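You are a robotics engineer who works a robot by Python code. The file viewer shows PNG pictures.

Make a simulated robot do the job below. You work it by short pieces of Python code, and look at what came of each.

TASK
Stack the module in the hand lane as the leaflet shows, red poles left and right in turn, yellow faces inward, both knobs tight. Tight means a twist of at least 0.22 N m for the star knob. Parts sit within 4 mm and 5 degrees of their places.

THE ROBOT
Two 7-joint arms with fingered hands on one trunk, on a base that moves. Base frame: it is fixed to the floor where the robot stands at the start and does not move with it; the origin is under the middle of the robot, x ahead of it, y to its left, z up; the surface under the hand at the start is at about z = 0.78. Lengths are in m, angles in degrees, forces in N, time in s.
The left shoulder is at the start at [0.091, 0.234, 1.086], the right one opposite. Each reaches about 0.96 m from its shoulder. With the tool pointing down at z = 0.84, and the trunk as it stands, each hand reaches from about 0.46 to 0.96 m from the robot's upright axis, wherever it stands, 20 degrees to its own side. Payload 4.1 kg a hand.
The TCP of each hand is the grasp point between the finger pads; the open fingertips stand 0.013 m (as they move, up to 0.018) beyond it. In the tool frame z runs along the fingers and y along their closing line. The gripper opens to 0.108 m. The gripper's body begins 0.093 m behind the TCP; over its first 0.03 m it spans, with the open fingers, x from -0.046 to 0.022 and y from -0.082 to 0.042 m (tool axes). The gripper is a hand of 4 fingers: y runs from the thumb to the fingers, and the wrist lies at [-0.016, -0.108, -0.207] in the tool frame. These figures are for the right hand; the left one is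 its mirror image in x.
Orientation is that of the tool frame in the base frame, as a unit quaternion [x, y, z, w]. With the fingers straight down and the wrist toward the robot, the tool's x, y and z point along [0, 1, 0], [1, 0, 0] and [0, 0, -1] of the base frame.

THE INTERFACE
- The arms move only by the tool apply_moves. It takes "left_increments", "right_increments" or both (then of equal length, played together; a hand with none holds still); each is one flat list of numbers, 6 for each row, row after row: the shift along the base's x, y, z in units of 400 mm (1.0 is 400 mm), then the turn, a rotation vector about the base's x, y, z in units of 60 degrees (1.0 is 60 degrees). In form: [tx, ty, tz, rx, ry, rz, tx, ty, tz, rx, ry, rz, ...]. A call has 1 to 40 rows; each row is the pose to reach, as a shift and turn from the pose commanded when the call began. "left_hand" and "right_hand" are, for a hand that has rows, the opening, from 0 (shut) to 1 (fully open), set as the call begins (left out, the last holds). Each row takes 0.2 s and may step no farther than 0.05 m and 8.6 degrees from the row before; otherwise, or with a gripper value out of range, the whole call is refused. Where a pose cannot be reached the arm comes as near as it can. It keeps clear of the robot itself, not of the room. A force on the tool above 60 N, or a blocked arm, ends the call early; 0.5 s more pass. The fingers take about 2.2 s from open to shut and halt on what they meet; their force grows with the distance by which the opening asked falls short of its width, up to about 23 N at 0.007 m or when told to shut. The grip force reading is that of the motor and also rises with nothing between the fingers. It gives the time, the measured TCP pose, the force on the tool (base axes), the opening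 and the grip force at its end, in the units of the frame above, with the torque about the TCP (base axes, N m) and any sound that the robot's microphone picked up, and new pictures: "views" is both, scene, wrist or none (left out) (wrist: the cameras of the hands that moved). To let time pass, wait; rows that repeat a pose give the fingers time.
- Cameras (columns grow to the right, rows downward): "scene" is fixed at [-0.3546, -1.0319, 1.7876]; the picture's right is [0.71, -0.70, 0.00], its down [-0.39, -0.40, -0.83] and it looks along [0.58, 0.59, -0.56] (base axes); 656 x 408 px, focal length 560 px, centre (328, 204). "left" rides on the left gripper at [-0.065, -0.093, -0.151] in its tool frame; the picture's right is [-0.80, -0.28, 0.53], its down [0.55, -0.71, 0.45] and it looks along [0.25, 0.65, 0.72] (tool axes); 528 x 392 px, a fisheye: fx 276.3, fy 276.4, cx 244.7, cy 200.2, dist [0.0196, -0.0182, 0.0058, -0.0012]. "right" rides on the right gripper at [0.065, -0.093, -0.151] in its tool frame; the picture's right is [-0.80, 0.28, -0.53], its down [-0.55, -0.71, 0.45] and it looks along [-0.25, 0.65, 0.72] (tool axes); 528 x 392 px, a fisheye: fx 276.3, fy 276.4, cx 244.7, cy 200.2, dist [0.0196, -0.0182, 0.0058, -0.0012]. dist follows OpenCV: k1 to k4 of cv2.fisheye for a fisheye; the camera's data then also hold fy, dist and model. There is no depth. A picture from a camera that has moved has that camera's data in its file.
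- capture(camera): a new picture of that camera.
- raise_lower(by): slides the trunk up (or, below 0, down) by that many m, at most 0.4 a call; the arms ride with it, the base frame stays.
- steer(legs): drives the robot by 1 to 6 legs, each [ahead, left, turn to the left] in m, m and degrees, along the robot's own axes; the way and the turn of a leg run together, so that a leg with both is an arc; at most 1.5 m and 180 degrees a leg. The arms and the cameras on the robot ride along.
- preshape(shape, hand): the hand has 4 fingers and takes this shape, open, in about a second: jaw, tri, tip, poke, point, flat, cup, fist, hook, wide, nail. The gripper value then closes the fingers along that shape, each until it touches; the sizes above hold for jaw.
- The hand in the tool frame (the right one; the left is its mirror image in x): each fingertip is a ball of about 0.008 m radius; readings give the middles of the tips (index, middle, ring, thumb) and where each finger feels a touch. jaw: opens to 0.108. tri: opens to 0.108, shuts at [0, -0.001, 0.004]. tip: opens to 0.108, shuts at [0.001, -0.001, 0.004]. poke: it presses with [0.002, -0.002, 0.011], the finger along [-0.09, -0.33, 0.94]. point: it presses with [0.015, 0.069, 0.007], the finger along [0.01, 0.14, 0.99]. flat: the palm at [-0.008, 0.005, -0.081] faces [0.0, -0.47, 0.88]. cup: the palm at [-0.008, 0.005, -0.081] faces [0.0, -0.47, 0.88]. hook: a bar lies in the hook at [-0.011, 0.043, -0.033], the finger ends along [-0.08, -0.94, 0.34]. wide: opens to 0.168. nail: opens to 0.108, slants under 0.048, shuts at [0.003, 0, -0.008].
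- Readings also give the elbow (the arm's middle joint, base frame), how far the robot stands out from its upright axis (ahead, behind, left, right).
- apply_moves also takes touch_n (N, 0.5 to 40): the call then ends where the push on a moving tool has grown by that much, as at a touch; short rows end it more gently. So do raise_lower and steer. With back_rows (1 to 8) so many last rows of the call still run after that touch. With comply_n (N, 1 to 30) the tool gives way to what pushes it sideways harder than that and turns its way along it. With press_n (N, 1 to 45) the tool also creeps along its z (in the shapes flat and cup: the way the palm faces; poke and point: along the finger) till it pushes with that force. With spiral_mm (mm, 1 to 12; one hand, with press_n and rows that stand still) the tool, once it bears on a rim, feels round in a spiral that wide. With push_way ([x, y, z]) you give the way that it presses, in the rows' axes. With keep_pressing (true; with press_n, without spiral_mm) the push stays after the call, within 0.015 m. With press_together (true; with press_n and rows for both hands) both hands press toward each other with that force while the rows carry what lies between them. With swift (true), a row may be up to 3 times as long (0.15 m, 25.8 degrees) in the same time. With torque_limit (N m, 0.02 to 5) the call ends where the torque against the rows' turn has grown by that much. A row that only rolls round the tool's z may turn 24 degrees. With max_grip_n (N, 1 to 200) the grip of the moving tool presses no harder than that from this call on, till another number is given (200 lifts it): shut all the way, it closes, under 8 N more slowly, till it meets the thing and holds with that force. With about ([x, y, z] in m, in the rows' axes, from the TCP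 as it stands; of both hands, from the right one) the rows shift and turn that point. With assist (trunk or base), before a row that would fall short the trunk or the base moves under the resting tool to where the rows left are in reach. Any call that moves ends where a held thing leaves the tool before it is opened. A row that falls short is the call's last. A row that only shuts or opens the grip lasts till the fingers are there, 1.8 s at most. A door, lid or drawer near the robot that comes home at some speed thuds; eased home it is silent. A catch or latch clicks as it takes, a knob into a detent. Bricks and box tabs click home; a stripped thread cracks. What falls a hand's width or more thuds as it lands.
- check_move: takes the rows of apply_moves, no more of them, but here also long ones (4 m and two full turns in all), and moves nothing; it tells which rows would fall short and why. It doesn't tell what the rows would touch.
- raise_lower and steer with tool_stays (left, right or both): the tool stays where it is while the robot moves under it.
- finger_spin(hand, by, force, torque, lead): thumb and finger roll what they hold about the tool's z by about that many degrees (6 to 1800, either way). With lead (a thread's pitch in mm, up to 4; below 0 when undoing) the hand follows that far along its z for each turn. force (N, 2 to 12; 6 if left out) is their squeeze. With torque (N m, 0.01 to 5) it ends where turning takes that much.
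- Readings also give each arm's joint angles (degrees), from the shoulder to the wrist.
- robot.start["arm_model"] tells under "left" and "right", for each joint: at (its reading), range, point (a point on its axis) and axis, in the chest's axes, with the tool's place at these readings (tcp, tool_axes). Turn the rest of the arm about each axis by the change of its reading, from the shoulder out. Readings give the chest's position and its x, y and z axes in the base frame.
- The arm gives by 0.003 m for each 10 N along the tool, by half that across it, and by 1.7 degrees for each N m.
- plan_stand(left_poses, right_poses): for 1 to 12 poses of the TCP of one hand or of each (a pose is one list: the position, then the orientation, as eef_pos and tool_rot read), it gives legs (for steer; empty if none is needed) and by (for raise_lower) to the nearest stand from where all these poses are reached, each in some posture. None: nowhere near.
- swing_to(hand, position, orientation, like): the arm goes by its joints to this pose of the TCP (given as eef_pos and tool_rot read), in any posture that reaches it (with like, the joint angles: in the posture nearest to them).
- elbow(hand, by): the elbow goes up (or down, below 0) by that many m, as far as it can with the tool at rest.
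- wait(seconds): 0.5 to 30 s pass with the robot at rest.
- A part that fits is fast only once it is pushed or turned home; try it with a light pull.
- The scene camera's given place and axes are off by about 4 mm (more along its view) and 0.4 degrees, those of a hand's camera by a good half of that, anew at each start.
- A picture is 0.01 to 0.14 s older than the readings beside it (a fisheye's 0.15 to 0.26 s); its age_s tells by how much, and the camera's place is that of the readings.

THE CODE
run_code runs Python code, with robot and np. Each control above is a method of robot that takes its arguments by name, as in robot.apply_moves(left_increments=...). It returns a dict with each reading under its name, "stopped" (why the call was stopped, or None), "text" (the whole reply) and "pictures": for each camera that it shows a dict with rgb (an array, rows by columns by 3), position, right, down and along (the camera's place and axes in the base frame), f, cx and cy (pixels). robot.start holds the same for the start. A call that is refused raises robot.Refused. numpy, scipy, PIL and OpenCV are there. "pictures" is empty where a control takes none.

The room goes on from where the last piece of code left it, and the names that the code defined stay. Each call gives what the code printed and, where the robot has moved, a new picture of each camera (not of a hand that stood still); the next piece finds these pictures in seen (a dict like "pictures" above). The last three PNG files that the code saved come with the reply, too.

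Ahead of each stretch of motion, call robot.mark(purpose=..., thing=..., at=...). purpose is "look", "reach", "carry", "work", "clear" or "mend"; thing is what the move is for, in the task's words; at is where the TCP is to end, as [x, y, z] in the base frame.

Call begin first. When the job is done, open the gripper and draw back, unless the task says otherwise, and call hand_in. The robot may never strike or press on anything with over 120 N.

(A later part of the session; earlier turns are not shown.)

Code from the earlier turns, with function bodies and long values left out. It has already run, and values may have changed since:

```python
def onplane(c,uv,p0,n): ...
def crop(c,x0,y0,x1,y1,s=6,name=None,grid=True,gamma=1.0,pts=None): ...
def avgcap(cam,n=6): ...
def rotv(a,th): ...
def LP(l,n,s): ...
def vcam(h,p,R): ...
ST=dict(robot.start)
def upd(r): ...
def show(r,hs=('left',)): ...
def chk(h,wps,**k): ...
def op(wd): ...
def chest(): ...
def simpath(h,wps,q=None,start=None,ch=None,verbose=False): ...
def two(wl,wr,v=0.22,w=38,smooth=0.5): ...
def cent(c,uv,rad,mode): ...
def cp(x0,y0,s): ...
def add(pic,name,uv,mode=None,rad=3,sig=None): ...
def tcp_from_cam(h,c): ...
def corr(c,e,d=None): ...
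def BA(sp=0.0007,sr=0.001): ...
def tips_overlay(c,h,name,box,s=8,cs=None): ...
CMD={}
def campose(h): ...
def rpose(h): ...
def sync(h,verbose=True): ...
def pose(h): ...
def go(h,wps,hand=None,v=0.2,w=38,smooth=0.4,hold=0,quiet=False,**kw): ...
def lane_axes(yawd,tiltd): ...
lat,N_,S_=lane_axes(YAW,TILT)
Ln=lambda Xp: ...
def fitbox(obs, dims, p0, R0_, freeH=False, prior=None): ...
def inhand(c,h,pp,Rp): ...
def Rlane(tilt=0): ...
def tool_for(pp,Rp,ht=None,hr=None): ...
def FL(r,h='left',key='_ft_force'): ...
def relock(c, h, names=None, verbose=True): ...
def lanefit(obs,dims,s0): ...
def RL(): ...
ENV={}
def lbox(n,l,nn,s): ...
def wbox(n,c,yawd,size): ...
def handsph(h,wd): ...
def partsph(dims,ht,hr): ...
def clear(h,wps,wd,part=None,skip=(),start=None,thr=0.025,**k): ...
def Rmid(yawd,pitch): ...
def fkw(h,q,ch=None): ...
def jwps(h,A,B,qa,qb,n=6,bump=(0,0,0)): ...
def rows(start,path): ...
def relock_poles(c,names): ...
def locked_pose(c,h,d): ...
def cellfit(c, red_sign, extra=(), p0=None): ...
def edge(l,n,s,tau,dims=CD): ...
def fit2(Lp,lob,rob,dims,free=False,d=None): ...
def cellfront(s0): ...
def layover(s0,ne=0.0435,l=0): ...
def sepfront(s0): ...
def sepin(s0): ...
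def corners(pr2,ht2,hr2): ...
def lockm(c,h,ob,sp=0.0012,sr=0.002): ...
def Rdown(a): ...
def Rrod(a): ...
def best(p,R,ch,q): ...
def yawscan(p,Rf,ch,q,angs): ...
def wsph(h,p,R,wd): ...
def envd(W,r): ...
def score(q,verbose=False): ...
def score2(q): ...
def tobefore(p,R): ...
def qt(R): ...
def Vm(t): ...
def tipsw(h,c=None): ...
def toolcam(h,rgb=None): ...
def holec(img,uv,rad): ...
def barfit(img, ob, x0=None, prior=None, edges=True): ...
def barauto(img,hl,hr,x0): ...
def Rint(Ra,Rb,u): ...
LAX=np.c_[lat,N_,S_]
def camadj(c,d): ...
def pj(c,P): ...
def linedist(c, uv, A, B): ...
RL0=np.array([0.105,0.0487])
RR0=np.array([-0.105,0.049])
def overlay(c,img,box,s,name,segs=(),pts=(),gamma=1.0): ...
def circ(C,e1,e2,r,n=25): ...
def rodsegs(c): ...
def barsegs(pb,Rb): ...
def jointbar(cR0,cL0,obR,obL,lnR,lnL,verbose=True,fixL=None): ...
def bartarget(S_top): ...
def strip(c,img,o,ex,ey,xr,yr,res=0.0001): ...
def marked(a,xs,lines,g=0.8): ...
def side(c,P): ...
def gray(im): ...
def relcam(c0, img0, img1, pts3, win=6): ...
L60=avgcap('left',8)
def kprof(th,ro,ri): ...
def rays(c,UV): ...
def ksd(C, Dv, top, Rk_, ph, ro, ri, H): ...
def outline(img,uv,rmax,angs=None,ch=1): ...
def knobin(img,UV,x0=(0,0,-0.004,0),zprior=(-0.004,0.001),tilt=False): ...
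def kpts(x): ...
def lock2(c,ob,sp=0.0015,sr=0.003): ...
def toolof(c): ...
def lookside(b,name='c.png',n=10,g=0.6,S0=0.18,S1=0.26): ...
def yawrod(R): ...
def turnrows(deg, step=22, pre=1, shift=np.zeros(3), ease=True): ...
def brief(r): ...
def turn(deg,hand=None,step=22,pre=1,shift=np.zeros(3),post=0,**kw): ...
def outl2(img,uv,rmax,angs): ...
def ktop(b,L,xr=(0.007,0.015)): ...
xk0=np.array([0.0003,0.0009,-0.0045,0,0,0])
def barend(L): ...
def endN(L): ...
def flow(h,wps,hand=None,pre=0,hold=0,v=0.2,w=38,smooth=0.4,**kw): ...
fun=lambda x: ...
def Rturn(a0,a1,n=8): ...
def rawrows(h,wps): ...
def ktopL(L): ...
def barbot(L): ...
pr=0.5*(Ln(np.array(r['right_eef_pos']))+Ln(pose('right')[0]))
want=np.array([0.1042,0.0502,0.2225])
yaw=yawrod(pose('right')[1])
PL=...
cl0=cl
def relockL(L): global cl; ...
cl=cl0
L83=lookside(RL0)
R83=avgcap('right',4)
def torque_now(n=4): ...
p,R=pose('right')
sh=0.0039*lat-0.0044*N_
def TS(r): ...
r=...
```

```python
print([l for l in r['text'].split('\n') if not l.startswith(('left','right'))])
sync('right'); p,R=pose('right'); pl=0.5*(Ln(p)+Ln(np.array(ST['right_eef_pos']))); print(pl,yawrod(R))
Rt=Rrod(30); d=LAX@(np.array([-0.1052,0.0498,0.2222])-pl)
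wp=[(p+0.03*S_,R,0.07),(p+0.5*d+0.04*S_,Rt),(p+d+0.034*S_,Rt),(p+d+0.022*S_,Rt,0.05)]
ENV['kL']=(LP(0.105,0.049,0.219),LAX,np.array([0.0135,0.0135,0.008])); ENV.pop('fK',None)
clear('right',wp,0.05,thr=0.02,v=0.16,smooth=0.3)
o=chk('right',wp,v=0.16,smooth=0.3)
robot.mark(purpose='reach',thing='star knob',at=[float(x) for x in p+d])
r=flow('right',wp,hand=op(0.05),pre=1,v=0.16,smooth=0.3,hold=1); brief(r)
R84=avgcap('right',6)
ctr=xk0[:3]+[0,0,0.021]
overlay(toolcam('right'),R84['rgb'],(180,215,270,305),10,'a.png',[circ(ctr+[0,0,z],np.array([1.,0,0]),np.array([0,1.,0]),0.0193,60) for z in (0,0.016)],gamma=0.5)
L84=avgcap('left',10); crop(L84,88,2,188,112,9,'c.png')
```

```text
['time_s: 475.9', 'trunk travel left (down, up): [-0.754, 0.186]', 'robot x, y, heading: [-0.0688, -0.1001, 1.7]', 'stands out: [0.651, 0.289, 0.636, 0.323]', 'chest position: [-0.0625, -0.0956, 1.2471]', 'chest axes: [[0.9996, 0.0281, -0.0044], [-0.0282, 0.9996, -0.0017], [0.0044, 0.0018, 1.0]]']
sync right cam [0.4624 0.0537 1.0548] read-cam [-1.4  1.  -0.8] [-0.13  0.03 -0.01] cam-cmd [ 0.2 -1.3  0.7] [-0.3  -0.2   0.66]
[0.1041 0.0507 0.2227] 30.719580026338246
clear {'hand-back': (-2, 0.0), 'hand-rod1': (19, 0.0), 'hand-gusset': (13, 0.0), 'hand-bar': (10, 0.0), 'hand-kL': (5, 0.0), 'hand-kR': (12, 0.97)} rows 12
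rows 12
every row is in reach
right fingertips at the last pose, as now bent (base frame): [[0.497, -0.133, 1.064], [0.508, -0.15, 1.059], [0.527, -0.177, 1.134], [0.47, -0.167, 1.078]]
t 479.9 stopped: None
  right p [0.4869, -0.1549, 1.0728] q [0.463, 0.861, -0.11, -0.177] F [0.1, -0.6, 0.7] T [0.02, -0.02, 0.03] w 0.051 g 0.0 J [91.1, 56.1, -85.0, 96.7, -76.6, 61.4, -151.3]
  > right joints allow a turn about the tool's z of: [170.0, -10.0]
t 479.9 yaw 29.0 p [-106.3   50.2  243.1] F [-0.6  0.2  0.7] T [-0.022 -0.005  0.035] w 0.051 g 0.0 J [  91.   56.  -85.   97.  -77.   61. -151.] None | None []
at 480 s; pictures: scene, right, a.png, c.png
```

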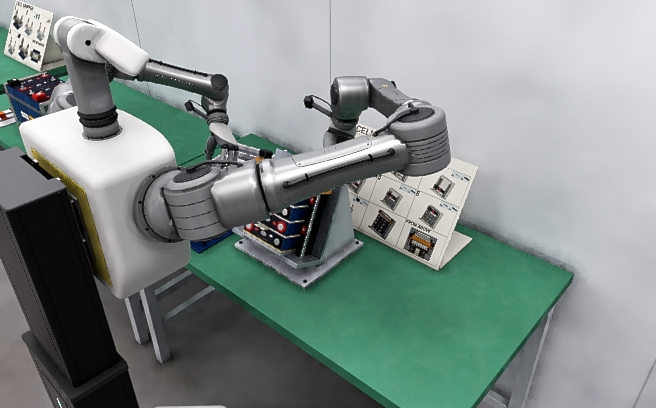

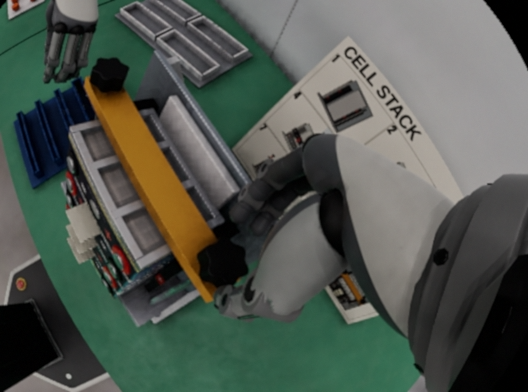

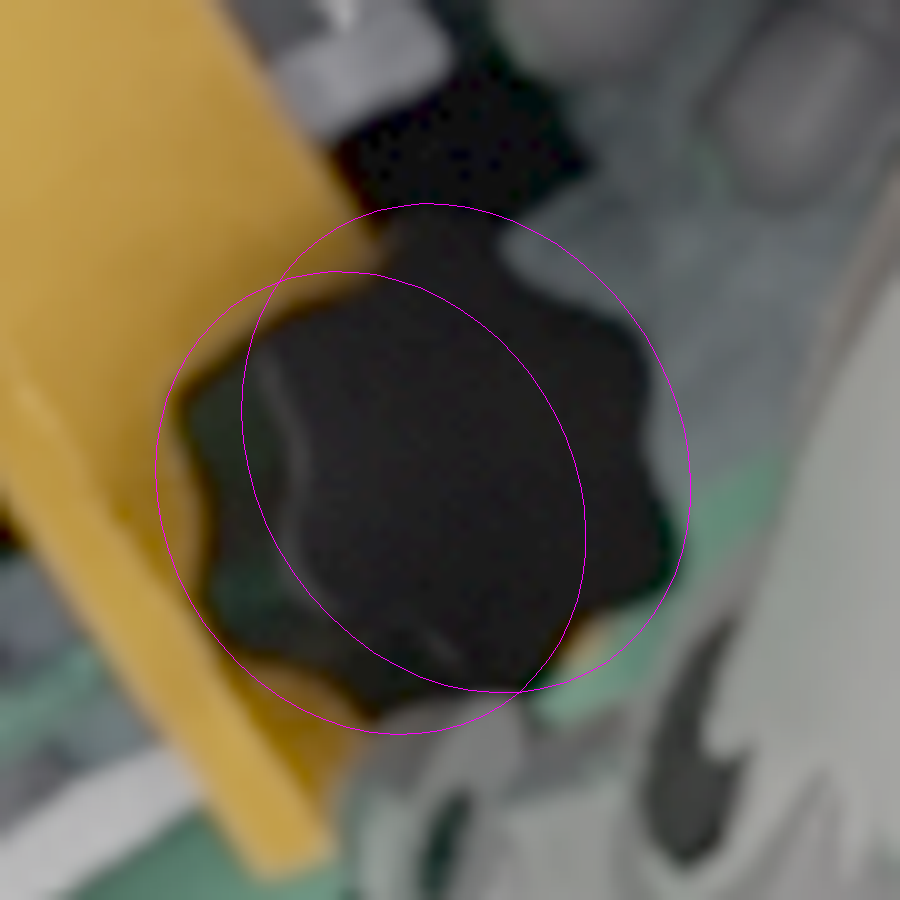

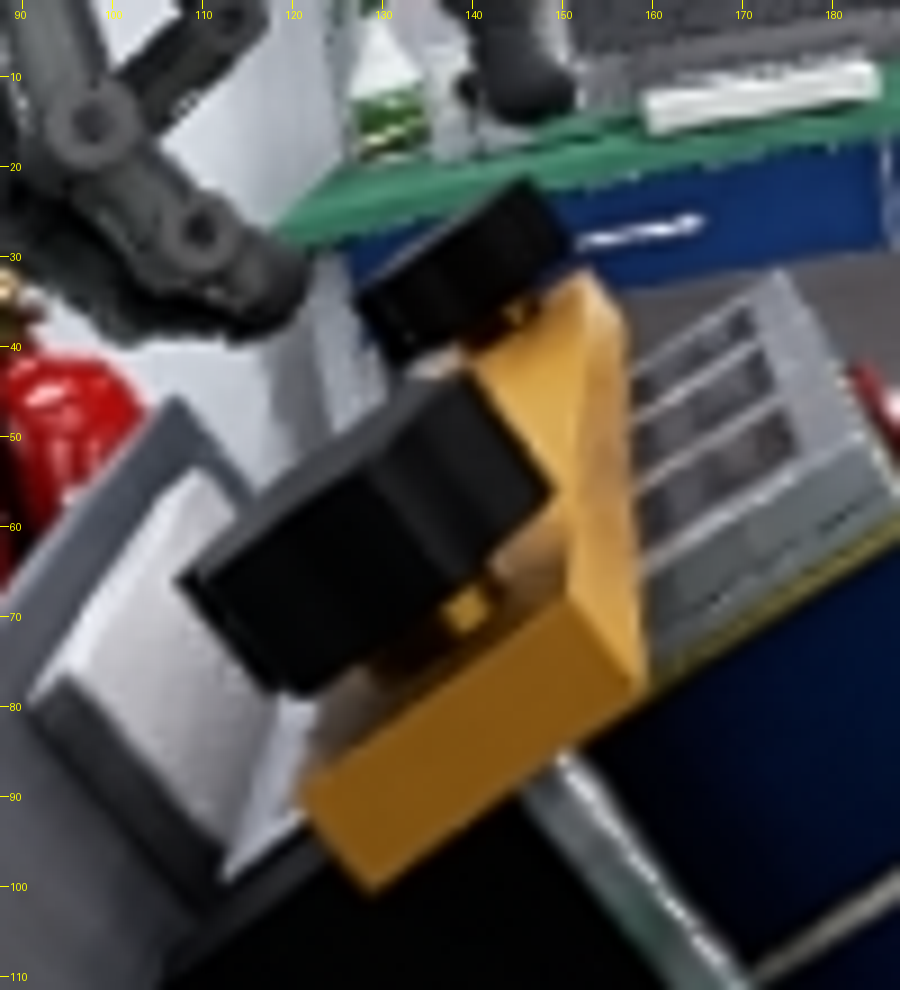

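```python
p,R=pose('right')
r=go('right',[(p-0.0212*S_,R,0.035)],quiet=True); brief(r)
robot.mark(purpose='work',thing='star knob',at=[float(x) for x in pose('right')[0]])
r=turn(126,hand=0,step=7,torque_limit=0.15)
L85=avgcap('left',8); crop(L85,88,2,188,112,9,'c.png')
```

```text
t 481.2 yaw 29.0 p [-105.4   50.   221.9] F [-0.8  0.7  0. ] T [-0.008  0.023  0.001] w 0.051 g 0.1 J [  90.   56.  -86.   99.  -79.   60. -150.] None | None []
t 486.1 yaw -96.7 p [-105.5   51.5  223. ] F [-1.3  3.3 -0.2] T [0.028 0.053 0.174] w 0.0273 g 22.8 J [ 110.   24. -117.   70.  -58.  106.  -43.] [[0.0083, 0.0169, 0.0035], [-0.008, 0.0181, 0.0045], None, [-0.0021, -0.0195, 0.0024]] | None []
at 486 s; pictures: scene, right, c.png
```

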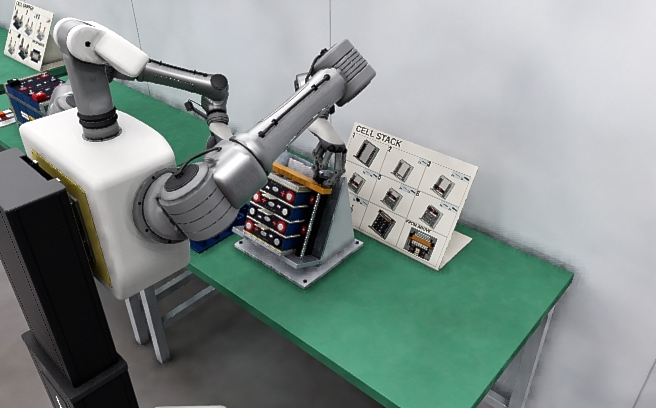

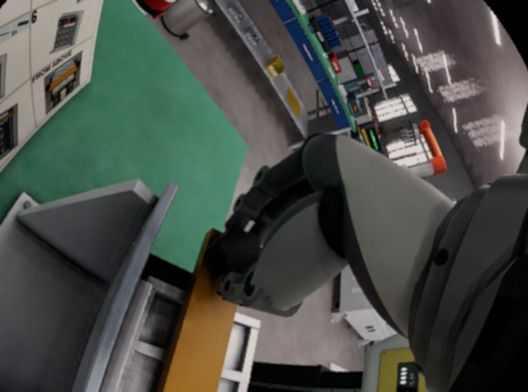

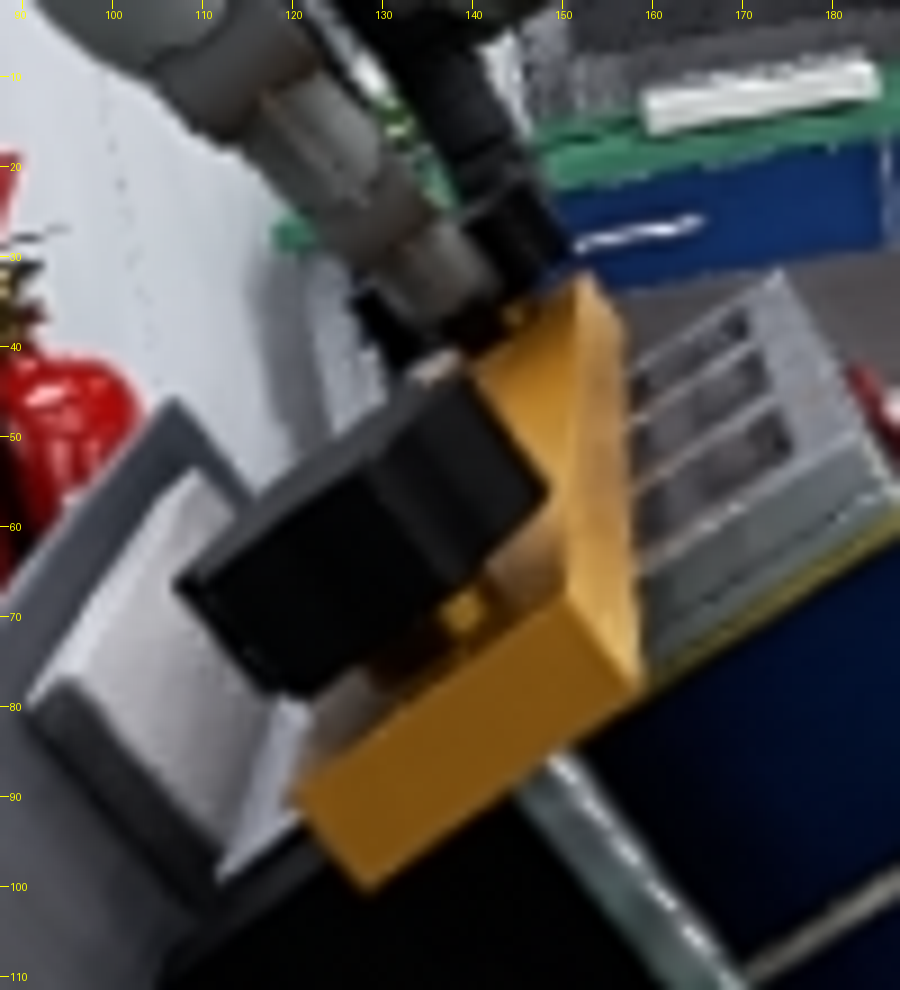

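```python
for i in range(4):
    r=turn(4,pre=0,step=2,post=1,torque_limit=0.4)
    if r['stopped'] or TS(r)>0.33: break
print([l for l in r['text'].split('\n') if not l.startswith(('left','right'))], r['right_fingertips'])
```

```text
t 487.2 yaw -100.8 p [-105.6   51.3  223. ] F [-0.2  4.  -1.4] T [0.018 0.032 0.15 ] w 0.0271 g 23.1 J [ 110.   24. -118.   68.  -57.  108.  -40.] [[0.0064, 0.0174, 0.0043], [-0.0075, 0.017, 0.0039], None, [-0.0013, -0.0195, 0.0025]] | None []
t 488.3 yaw -104.9 p [-105.4   51.3  223. ] F [-1.5  2.5 -0.1] T [0.058 0.047 0.165] w 0.0267 g 23.5 J [ 109.   23. -118.   67.  -55.  110.  -37.] [[0.0082, 0.0169, 0.0035], [-0.008, 0.017, 0.0041], None, [-0.0023, -0.019, 0.0033]] | None []
t 489.4 yaw -108.7 p [-105.2   51.4  223.1] F [-1.9  3.  -0.5] T [0.02  0.047 0.11 ] w 0.0266 g 22.5 J [ 108.   23. -119.   65.  -53.  111.  -35.] [[0.0082, 0.0173, 0.0033], [-0.006, 0.0166, 0.0039], None, [-0.002, -0.017, 0.0025]] | None []
t 490.5 yaw -112.8 p [-105.3   51.8  223. ] F [-2.1  4.7  0.4] T [-0.011  0.061  0.159] w 0.0267 g 23.1 J [ 109.   22. -121.   64.  -50.  112.  -33.] [[0.0077, 0.017, 0.0034], [-0.0061, 0.0175, 0.0042], None, [-0.0019, -0.0193, 0.0033]] | None []
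['time_s: 490.5', 'trunk travel left (down, up): [-0.754, 0.186]', 'robot x, y, heading: [-0.0688, -0.1001, 1.7]', 'stands out: [0.749, 0.289, 0.636, 0.302]', 'chest position: [-0.0629, -0.0957, 1.2444]', 'chest axes: [[0.9996, 0.0281, -0.0039], [-0.0281, 0.9996, -0.0014], [0.0038, 0.0016, 1.0]]'] [[0.0096, 0.0218, 0.0038], [-0.0088, 0.021, 0.0039], [-0.0272, -0.004, -0.0712], [-0.0011, -0.0238, 0.0029]]
at 491 s; pictures: scene, right
```

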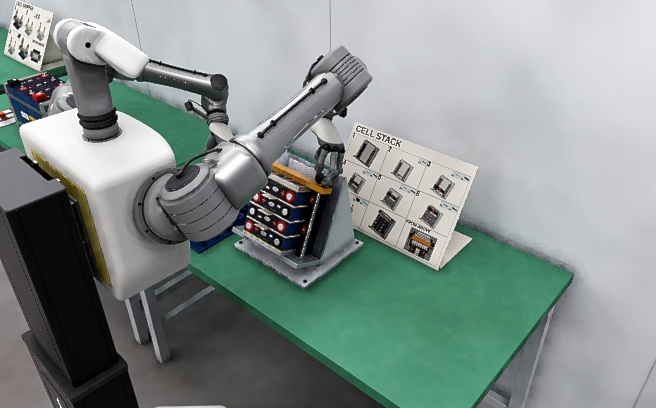

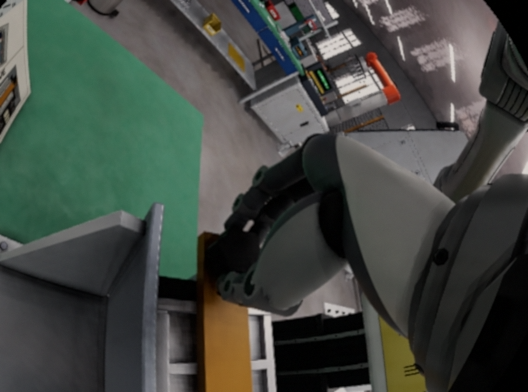

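```python
r=turn(-143,hand=op(0.049),shift=-0.0004*S_-0.0004*N_)
L86=avgcap('left',8); relockL(L86); print('left end',barbot(L86),'right knob',ktop(RR0,L86,(-0.006,0.006)))
r=turn(120,hand=0,step=5,torque_limit=0.30,post=1)
print([l for l in r['text'].split('\n') if not l.startswith(('left','right'))], r['right_fingertips'])
L87=avgcap('left',8); crop(L87,88,2,188,112,9,'c.png')
```

```text
t 494.6 yaw 30.3 p [-104.2   49.1  222.3] F [ 0.  -0.6  0.6] T [-0.008  0.023  0.001] w 0.0487 g 0.0 J [  94.   56.  -92.   98.  -75.   56. -153.] None | None []
rel [-0.83  1.25 -0.05] [-0.06  0.02  0.34] [ -0.1   0.1   0.   -0.    0.5  -0.2   0.3   0.1   0.   -0.1  -0.   -0.1   0.1  -0.2   0.2  -0.1 -22.8  35.3   0.1   0.1  -7.1   2.2   0.1  -0.1  -1.2   0.1
  -0.2  -0.1]
left end 190.74 right knob [np.float64(226.99)]
t 502.5 yaw -89.4 p [-105.5   52.4  221.8] F [-2.8  6.6 -3.5] T [0.025 0.065 0.299] w 0.0257 g 22.6 J [ 111.   26. -116.   73.  -61.  104.  -48.] [[0.01, 0.0157, 0.0052], [-0.0079, 0.0159, 0.0039], None, [0.0001, -0.0192, 0.0032]] | None []
['time_s: 502.5', 'trunk travel left (down, up): [-0.752, 0.188]', 'robot x, y, heading: [-0.0688, -0.1, 1.7]', 'stands out: [0.711, 0.289, 0.636, 0.306]', 'chest position: [-0.0635, -0.0941, 1.2435]', 'chest axes: [[0.9996, 0.0281, -0.0033], [-0.0282, 0.9996, -0.0013], [0.0032, 0.0013, 1.0]]'] [[0.0106, 0.0207, 0.0054], [-0.0101, 0.0198, 0.0047], [-0.027, -0.0044, -0.0711], [-0.002, -0.0236, 0.0033]]
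at 502 s; pictures: scene, right, c.png
```

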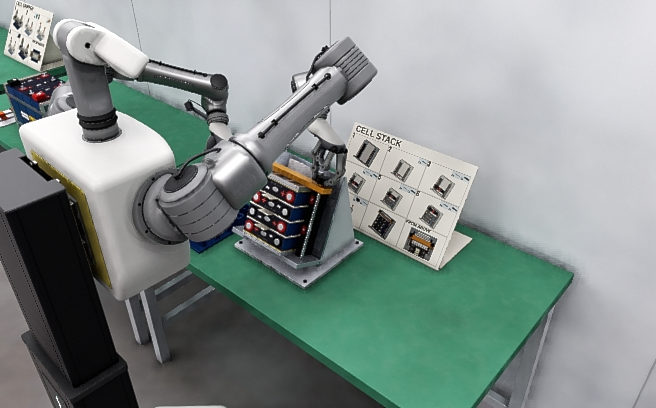

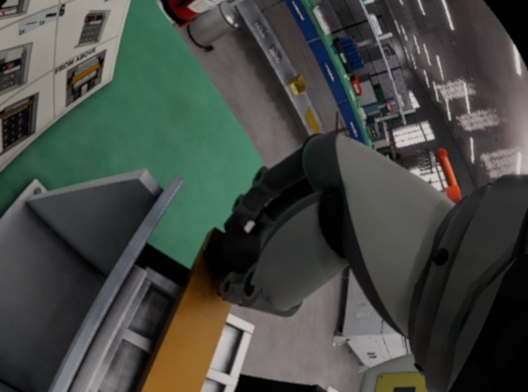

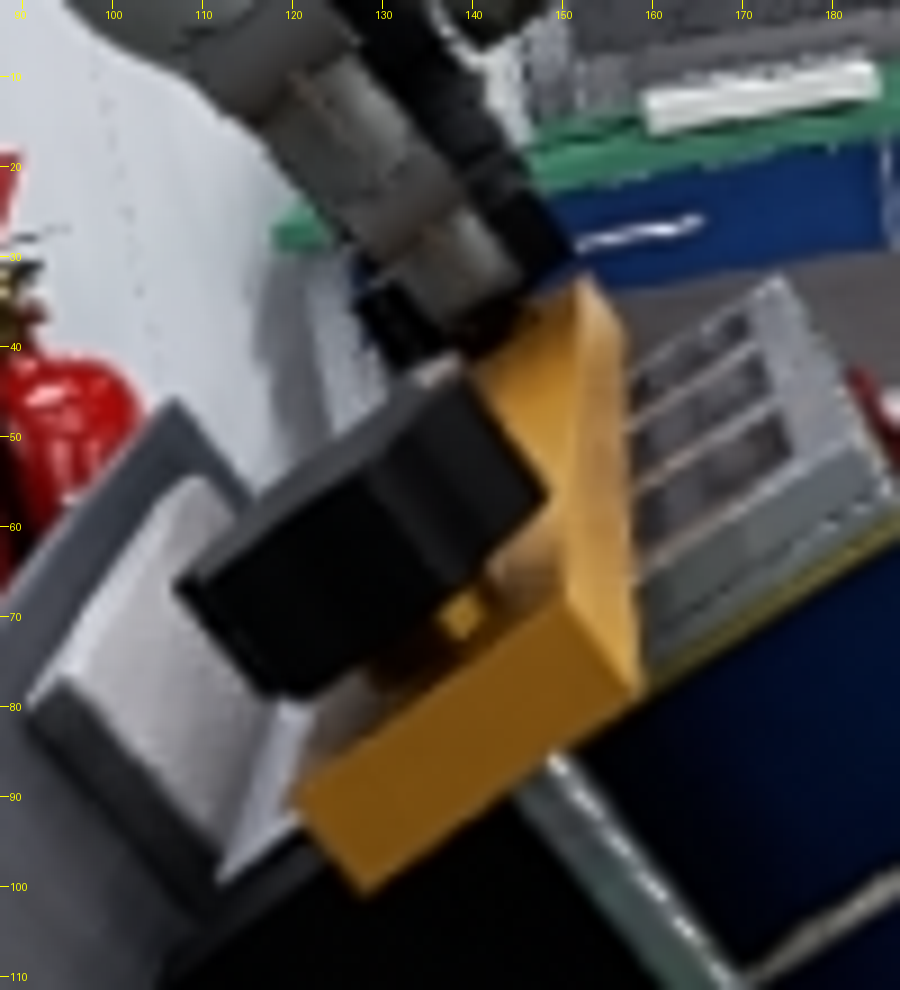

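```python
r=turn(16,pre=0,step=4,post=2,torque_limit=0.15)
print([l for l in r['text'].split('\n') if not l.startswith(('left','right'))][-3:])
cc=robot.capture(camera='right'); print([k for k in cc.keys()])
L88=avgcap('left',16); relockL(L88)
def edgeS(L,l,nr,sr,ch=None,sg=-1):
    a,xs,ys=strip(cl,L['rgb'],LP(l,0,0),N_,S_,nr,sr,res=0.0001); v=(a.mean(2) if ch is None else a[...,ch]).mean(1)
    gr=sg*np.gradient(v); w=np.clip(gr-0.5*gr.max(),0,None); return round(w@ys/w.sum()*1e3,2)
for n,L in (('L60',L60),('L83',L83),('L84',L84),('L86',L86),('L88',L88)):
    import io,contextlib
    with contextlib.redirect_stdout(io.StringIO()): relockL(L)
    print(n,'bar',barbot(L),'yellow face',edgeS(L,0.074,(0.075,0.092),(0.17,0.181),0),'sep3',edgeS(L,0.074,(0.06,0.09),(0.13,0.14),0),'sep2',edgeS(L,0.074,(0.065,0.09),(0.088,0.098),0))
```

```text
t 503.9 yaw -101.0 p [-105.4   52.2  220.9] F [ 0.9  4.  -2.3] T [-0.014  0.016  0.157] w 0.0256 g 22.9 J [ 110.   24. -119.   69.  -55.  108.  -40.] [[0.0087, 0.0172, 0.0045], [-0.0078, 0.0155, 0.0034], None, [0.0001, -0.0182, 0.0044]] | stopped in row 5 (right hand): the torque grew by the amount asked; the commanded pose is now the measured one []
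['chest position: [-0.0627, -0.0943, 1.2435]', 'chest axes: [[0.9996, 0.0282, -0.0039], [-0.0282, 0.9996, -0.0017], [0.0039, 0.0018, 1.0]]', 'stopped in row 5 (right hand): the torque grew by the amount asked; the commanded pose is now the measured one']
['stopped', 'text', 'taken', 'pictures']
rel [-0.16 -0.11  0.42] [ 0.03 -0.15 -0.04] [-0.4 -0.1 -0.1 -0.2  0.5  0.1  0.2  0.1  0.1 -0.1  0.1 -0.1  0.6  0.2  0.3  0.2 -0.2 -0.3 -0.7  0.8 -7.9  1.2  0.2 -0.1 -0.3 -0.1  0.  -0.1]
L60 bar 190.65 yellow face 176.47 sep3 134.78 sep2 92.38
L83 bar 190.44 yellow face 176.27 sep3 134.57 sep2 92.14
L84 bar 190.74 yellow face 176.55 sep3 134.81 sep2 92.37
L86 bar 190.74 yellow face 176.72 sep3 134.95 sep2 92.36
L88 bar 191.03 yellow face 176.67 sep3 134.98 sep2 92.45
at 504 s; pictures: scene, right
```

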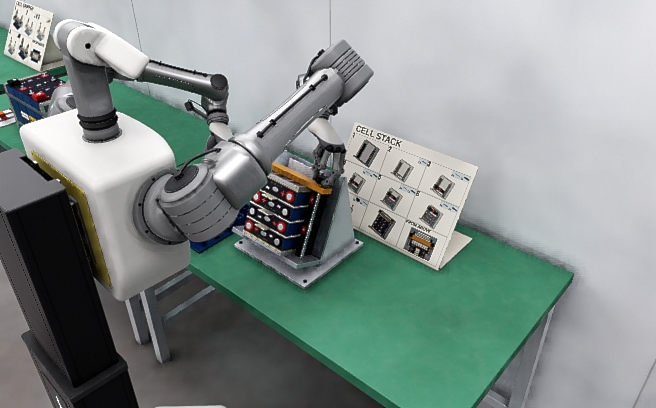

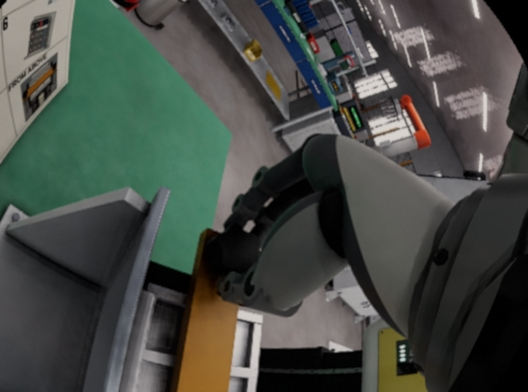

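```python
R88=avgcap('right',6)
for i in range(3):
    r=turn(3,pre=0,step=1.5,post=1,torque_limit=0.6)
    if r['stopped'] or TS(r)>0.55: break
print([l for l in r['text'].split('\n') if not l.startswith(('left','right'))][-3:], r['right_fingertips'])
R89=avgcap('right',6)
a=crop(R88,190,210,280,300,6,'a.png',gamma=0.45); b=crop(R89,190,210,280,300,6,'b.png',gamma=0.45)
```

```text
t 505.0 yaw -104.1 p [-105.2   52.2  220.7] F [ 0.1  4.5 -0.5] T [0.029 0.028 0.414] w 0.0256 g 22.2 J [ 110.   23. -119.   68.  -54.  109.  -38.] [[0.0094, 0.017, 0.0042], [-0.0064, 0.0162, 0.0043], None, [-0.0002, -0.0195, 0.0029]] | None []
t 506.1 yaw -107.0 p [-105.4   52.4  221.6] F [ 0.6  2.5 -0. ] T [ 0.02  -0.002  0.296] w 0.026 g 23.6 J [ 110.   23. -120.   66.  -53.  110.  -36.] [[0.009, 0.0151, 0.0035], [-0.007, 0.016, 0.0044], None, [-0.0019, -0.0188, 0.003]] | None []
t 507.2 yaw -110.1 p [-105.7   51.9  221.7] F [-1.2 -1.   1. ] T [ 0.018 -0.     0.372] w 0.0261 g 22.5 J [ 109.   22. -120.   65.  -52.  111.  -34.] [[0.0087, 0.0162, 0.0038], [-0.0069, 0.0157, 0.0034], None, [-0.0012, -0.0191, 0.0037]] | None []
['stands out: [0.746, 0.289, 0.637, 0.301]', 'chest position: [-0.0617, -0.0943, 1.2444]', 'chest axes: [[0.9996, 0.0281, -0.0049], [-0.0281, 0.9996, -0.0017], [0.0048, 0.0018, 1.0]]'] [[0.0105, 0.02, 0.0042], [-0.0101, 0.0205, 0.0038], [-0.027, -0.0044, -0.0711], [-0.002, -0.0241, 0.0031]]
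at 507 s; pictures: scene, right, a.png, b.png
```

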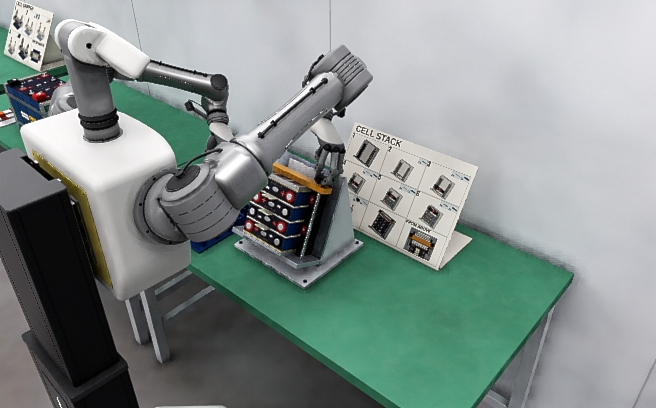

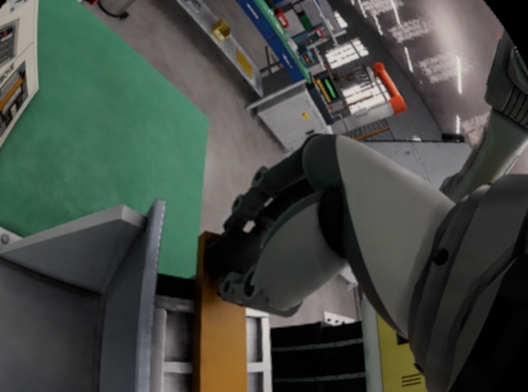

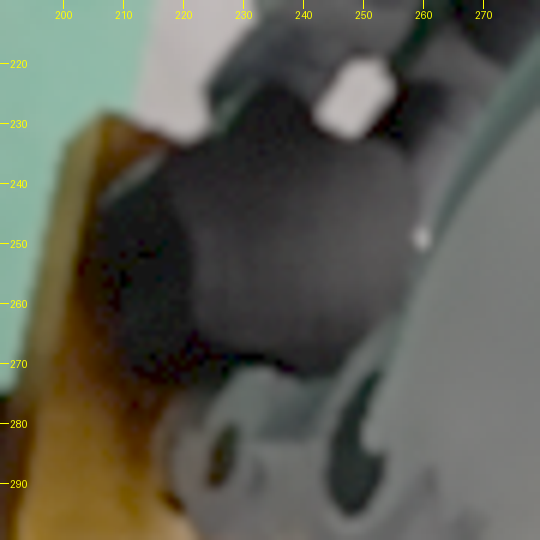

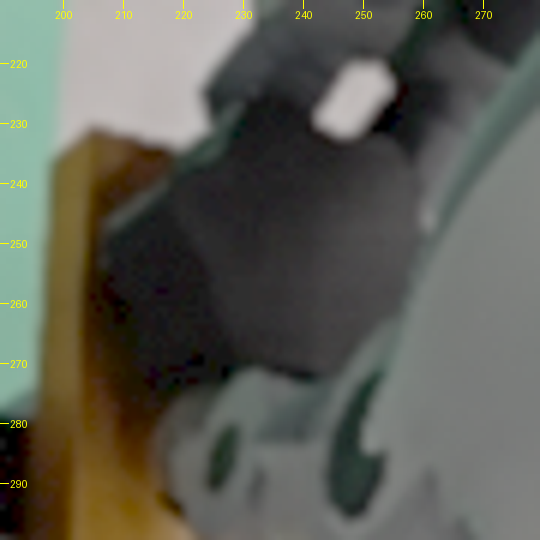

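```python
sync('right'); p,R=pose('right'); pl=0.5*(Ln(p)+Ln(np.array(ST['right_eef_pos']))); print(pl,yawrod(R))
Rt=Rrod(-15); d=LAX@(np.array([0.1043,0.0508,0.2222])-pl)
wp=[(p+0.028*S_,R,0.07),(p+0.35*d+0.04*S_,Rint(R,Rt,0.6)),(p+d+0.034*S_,Rt),(p+d+0.022*S_,Rt,0.05)]
clear('right',wp,0.05,thr=0.02,v=0.16,smooth=0.3,w=40)
o=chk('right',wp,v=0.16,smooth=0.3,w=40)
if 'every row' in o['text']:
    robot.mark(purpose='reach',thing='star knob',at=[float(x) for x in p+d])
    r=flow('right',wp,hand=op(0.05),pre=1,v=0.16,smooth=0.3,w=40,hold=1); brief(r)
    R90=avgcap('right',6)
    overlay(toolcam('right'),R90['rgb'],(180,215,270,305),10,'a.png',[circ(ctr+[0,0,z],np.array([1.,0,0]),np.array([0,1.,0]),0.0193,60) for z in (0,0.016)],gamma=0.5)
    L90=avgcap('left',16); crop(L90,88,2,188,112,9,'c.png')
```

```text
sync right cam [ 0.4787 -0.1544  1.0545] read-cam [-2.1 -0.7 -0.6] [ 0.05  0.   -0.01] cam-cmd [0.8 1.1 0.4] [ 0.12  0.26 -0.21]
[-0.1055  0.0511  0.2224] -110.09484604467961
clear {'hand-bar': (10, 0.0), 'hand-kR': (9, 0.04), 'hand-kL': (13, 0.98)} rows 17
rows 17
every row is in reach
right fingertips at the last pose, as now bent (base frame): [[0.488, 0.062, 1.061], [0.484, 0.041, 1.063], [0.49, 0.031, 1.143], [0.446, 0.058, 1.08]]
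t 512.3 stopped: None
  right p [0.4697, 0.0557, 1.0741] q [0.754, 0.622, -0.171, -0.122] F [0.0, -0.9, 0.3] T [0.02, 0.02, 0.0] w 0.0507 g 0.1 J [112.5, 18.0, -97.8, 73.1, -75.3, 77.7, -95.8]
  > right joints allow a turn about the tool's z of: [70.0, -70.0]
t 512.3 yaw -15.4 p [105.   51.3 244. ] F [-0.9  0.2  0.2] T [ 0.018 -0.02   0.009] w 0.0507 g 0.1 J [112.  18. -98.  73. -75.  78. -96.] None | None []
at 512 s; pictures: scene, right, a.png, c.png
```

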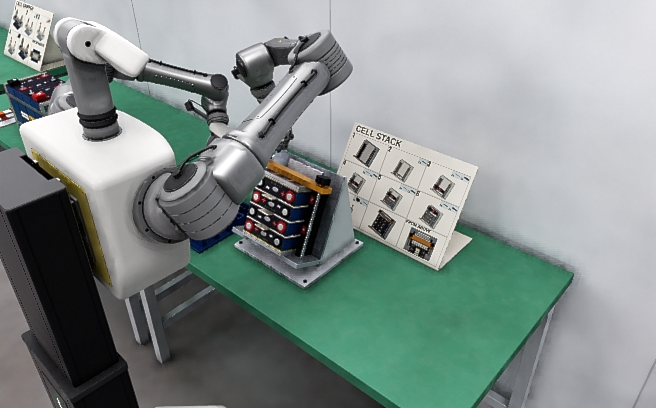

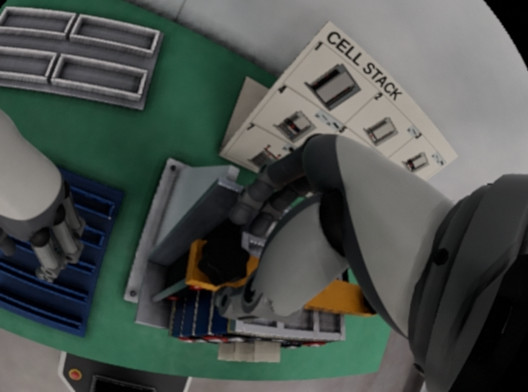

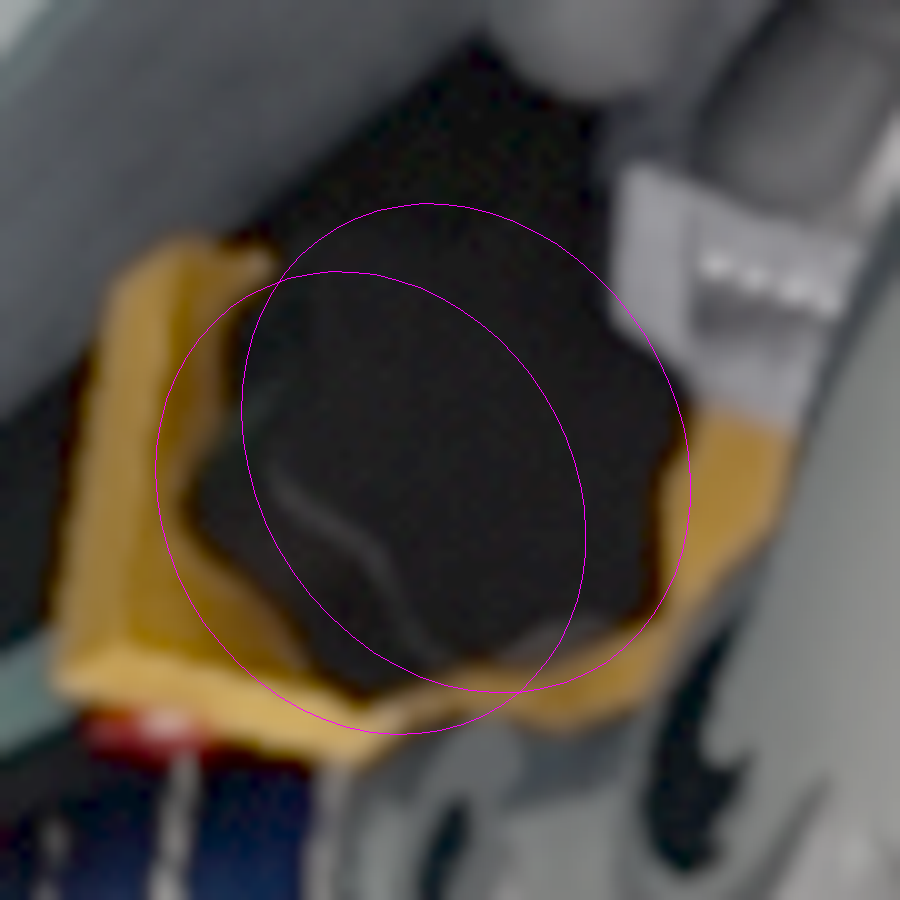

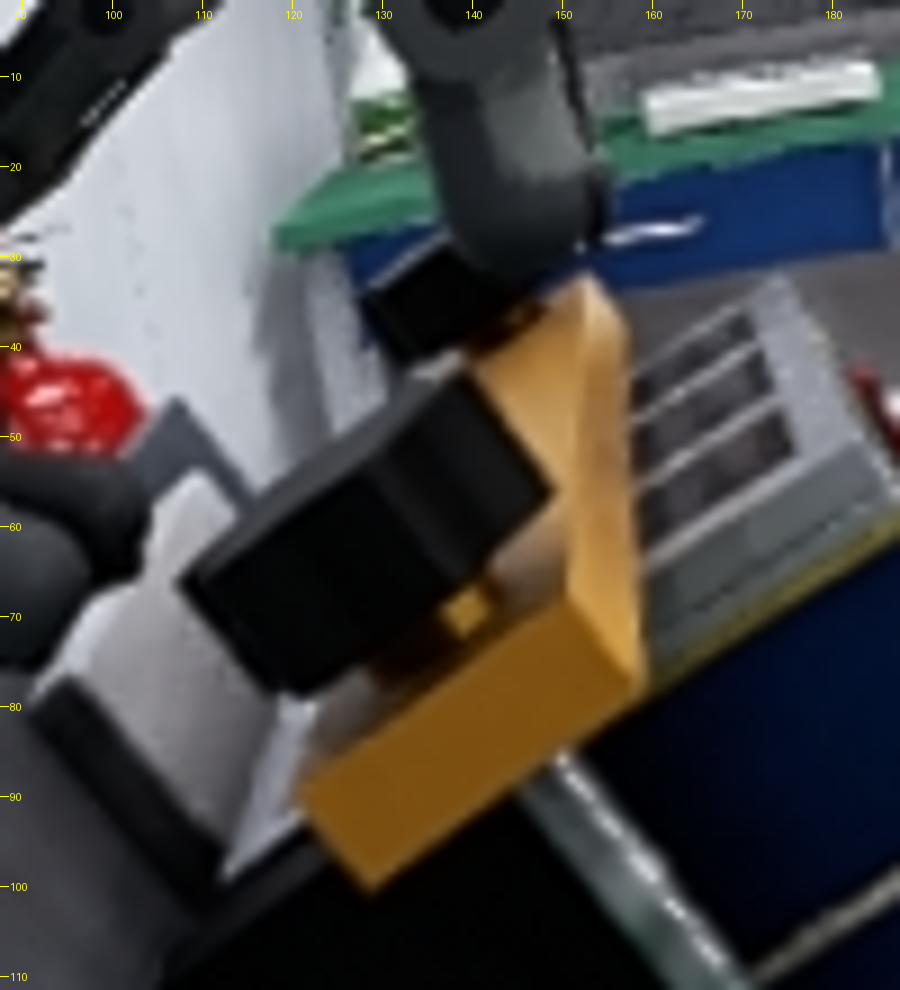

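```python
p,R=pose('right')
r=go('right',[(p-0.0216*S_+R@np.array([-0.0003,0.0013,0]),R,0.035)],quiet=True)
robot.mark(purpose='work',thing='star knob',at=[float(x) for x in pose('right')[0]])
r=turn(10,hand=0,pre=2,step=2.5,post=1,torque_limit=0.6)
print([l for l in r['text'].split('\n') if not l.startswith(('left','right'))][-2:], r['right_fingertips'])
L91=avgcap('left',16); crop(L91,88,2,188,112,9,'c.png'); R91=avgcap('right',6); crop(R91,190,210,280,300,8,'a.png',gamma=0.45)
```

```text
t 516.2 yaw -25.0 p [103.2  50.4 222.3] F [-2.  -1.7  0.3] T [-0.061  0.018  0.375] w 0.0259 g 22.7 J [ 113.   15. -100.   72.  -75.   81.  -87.] [[0.0092, 0.0167, 0.004], [-0.0076, 0.0164, 0.0038], None, [-0.0011, -0.019, 0.0037]] | None []
['chest position: [-0.0613, -0.0935, 1.2456]', 'chest axes: [[0.9996, 0.0281, -0.0046], [-0.0282, 0.9996, -0.0019], [0.0046, 0.002, 1.0]]'] [[0.0116, 0.0209, 0.0038], [-0.0101, 0.0205, 0.0044], [-0.0273, -0.0053, -0.0715], [-0.0013, -0.0238, 0.0029]]
at 516 s; pictures: scene, right, c.png, a.png
```

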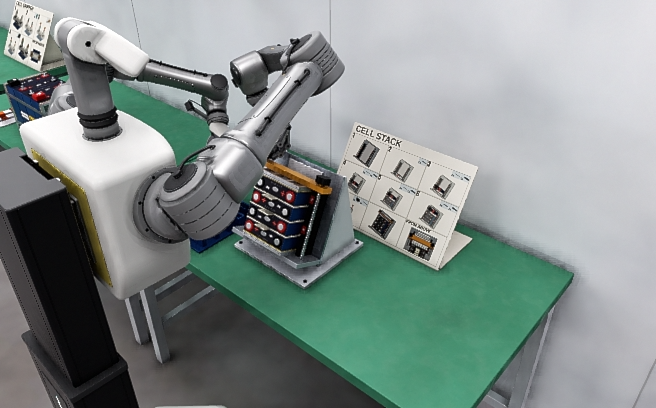

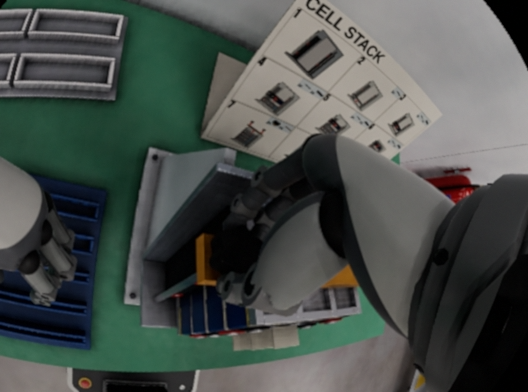

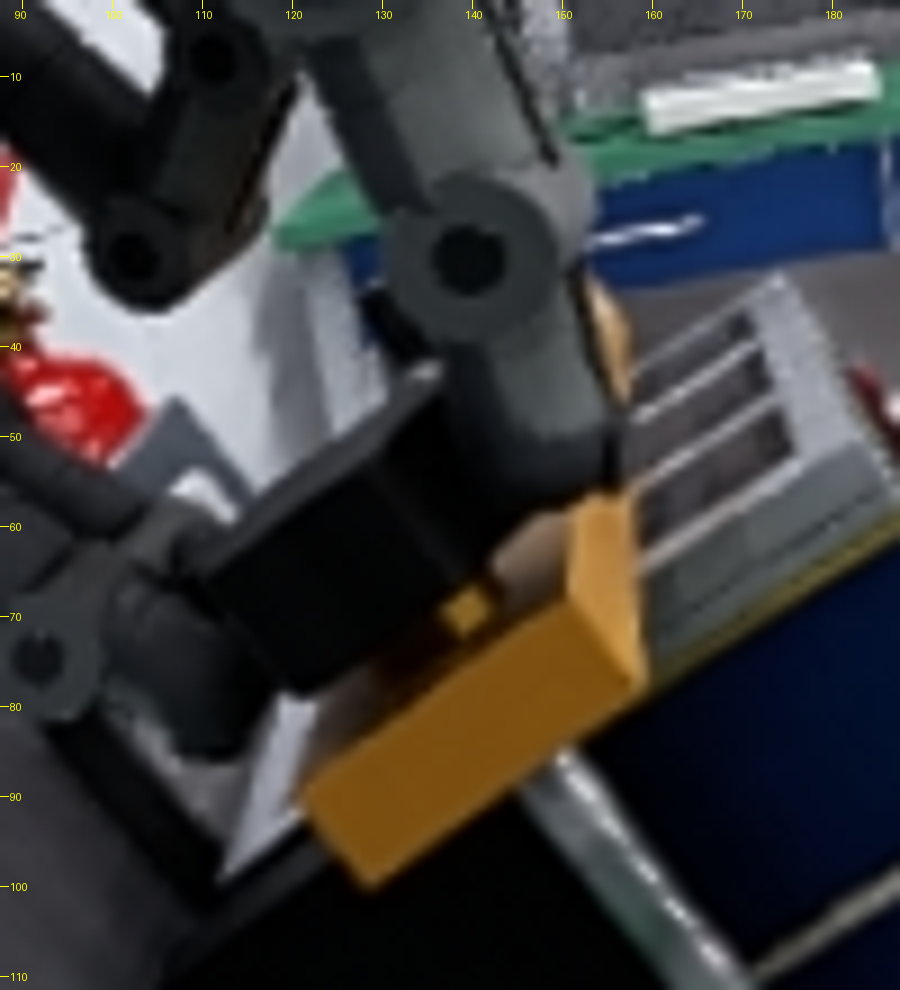

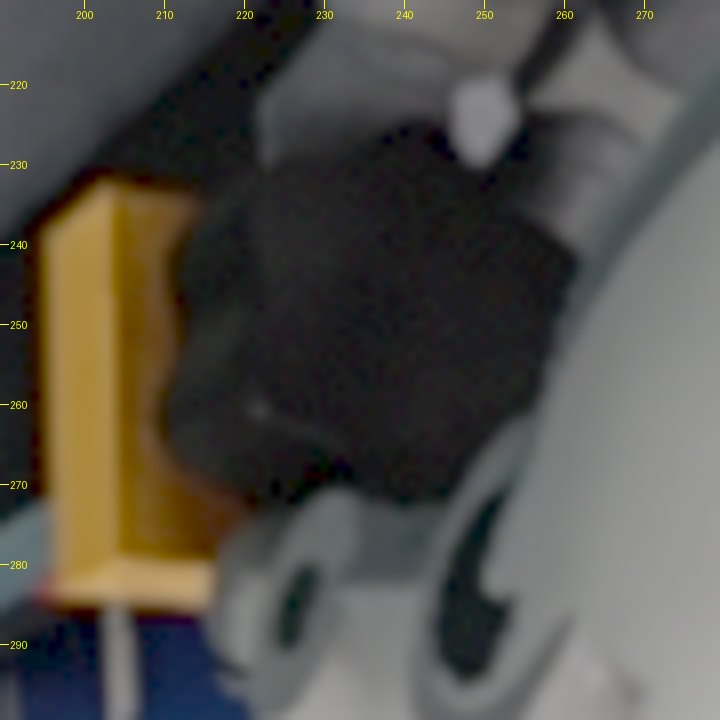

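```python
sync('left'); p,R=pose('right'); pl,Rl=pose('left')
Re=Rdown(10)@rotv(np.array([1.,0,0]),np.radians(-15)); print(np.round(Re[:,2],2))
pe=np.array([0.30,-0.27,1.02])
wr=[(p+0.035*S_,R,0.08),(p+0.05*S_+0.10*N_-0.05*lat,Rint(R,Re,0.35)),(pe,Re)]
wl=[(pl+np.array([-0.05,0.06,0.02]),Rl)]
clear('right',wr[1:],0.108,thr=0.05,start=wr[0][:2]); clear('left',wl,0.108,thr=0.08)
o=chk('right',wr); o=chk('left',wl)
c=vcam('right',pe,Re); print([np.round(pj(c,LP(*q))) for q in [(0.105,0.049,0.22),(-0.105,0.049,0.22),(0.074,0.097,0.01),(-0.074,0.097,0.01)]])
c=vcam('left',*wl[0]); print([np.round(pj(c,LP(*q))) for q in [(0.105,0.049,0.22),(-0.105,0.049,0.22),(0.074,0.097,0.01),(-0.074,0.097,0.01)]])
o=simpath('right',wr); print(np.round(o[0]),o[1],np.round(o[3],3))
```

```text
sync left cam [0.3876 0.2189 0.9541] read-cam [-2.8 -2.4 -0.4] [-0.03 -0.08 -0.06] cam-cmd [ 0.9  3.3 -0.2] [-0.13  0.03 -0.03]
[ 0.25  0.04 -0.97]
clear {'hand-back': (18, 0.0), 'hand-strip': (24, 0.0), 'hand-gusset': (36, 0.0), 'hand-bar': (46, 0.54), 'hand-kL': (36, 0.13), 'hand-stack': (28, 0.62), 'hand-kR': (43, 0.56)} rows 13
clear {'hand-back': (77, 0.0), 'hand-rod1': (78, 0.0), 'hand-bar': (74, 0.0)} rows 4
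rows 15
right hand would fall short: row 12, 13, 14, 15 (row 12: joint 4 at its end (1 is at the shoulder); short by 0.041 m and 4.0 degrees; the last pose is in reach with the trunk moved by -0.25 m; with assist the robot looks for a place from which the rows are in reach)
right fingertips at the last pose, as now bent (base frame): [[0.317, -0.256, 1.021], [0.32, -0.277, 1.02], [0.28, -0.301, 1.086], [0.276, -0.275, 1.01]]
rows 4
every row is in reach
left fingertips at the last pose, as now bent (base frame): [[0.327, 0.253, 0.977], [0.343, 0.252, 0.967], [0.36, 0.253, 0.961], [0.333, 0.299, 0.97]]
[array([103.,   2.]), array([224.,  83.]), array([ 13., 142.]), array([ 91., 213.])]
[array([101.,  73.]), array([120.,  43.]), array([215., 153.]), array([200., 115.])]
[ 121.   53. -131.  144. -158.   90.  -36.] 0.0 [[ 0.009 -0.258  1.246]
 [ 0.03  -0.321  1.278]
 [ 0.111 -0.369  1.343]
 [ 0.322 -0.465  1.481]
 [ 0.337 -0.392  1.399]
 [ 0.283 -0.299  1.192]
 [ 0.335 -0.306  1.175]]
at 516 s; pictures: scene
```

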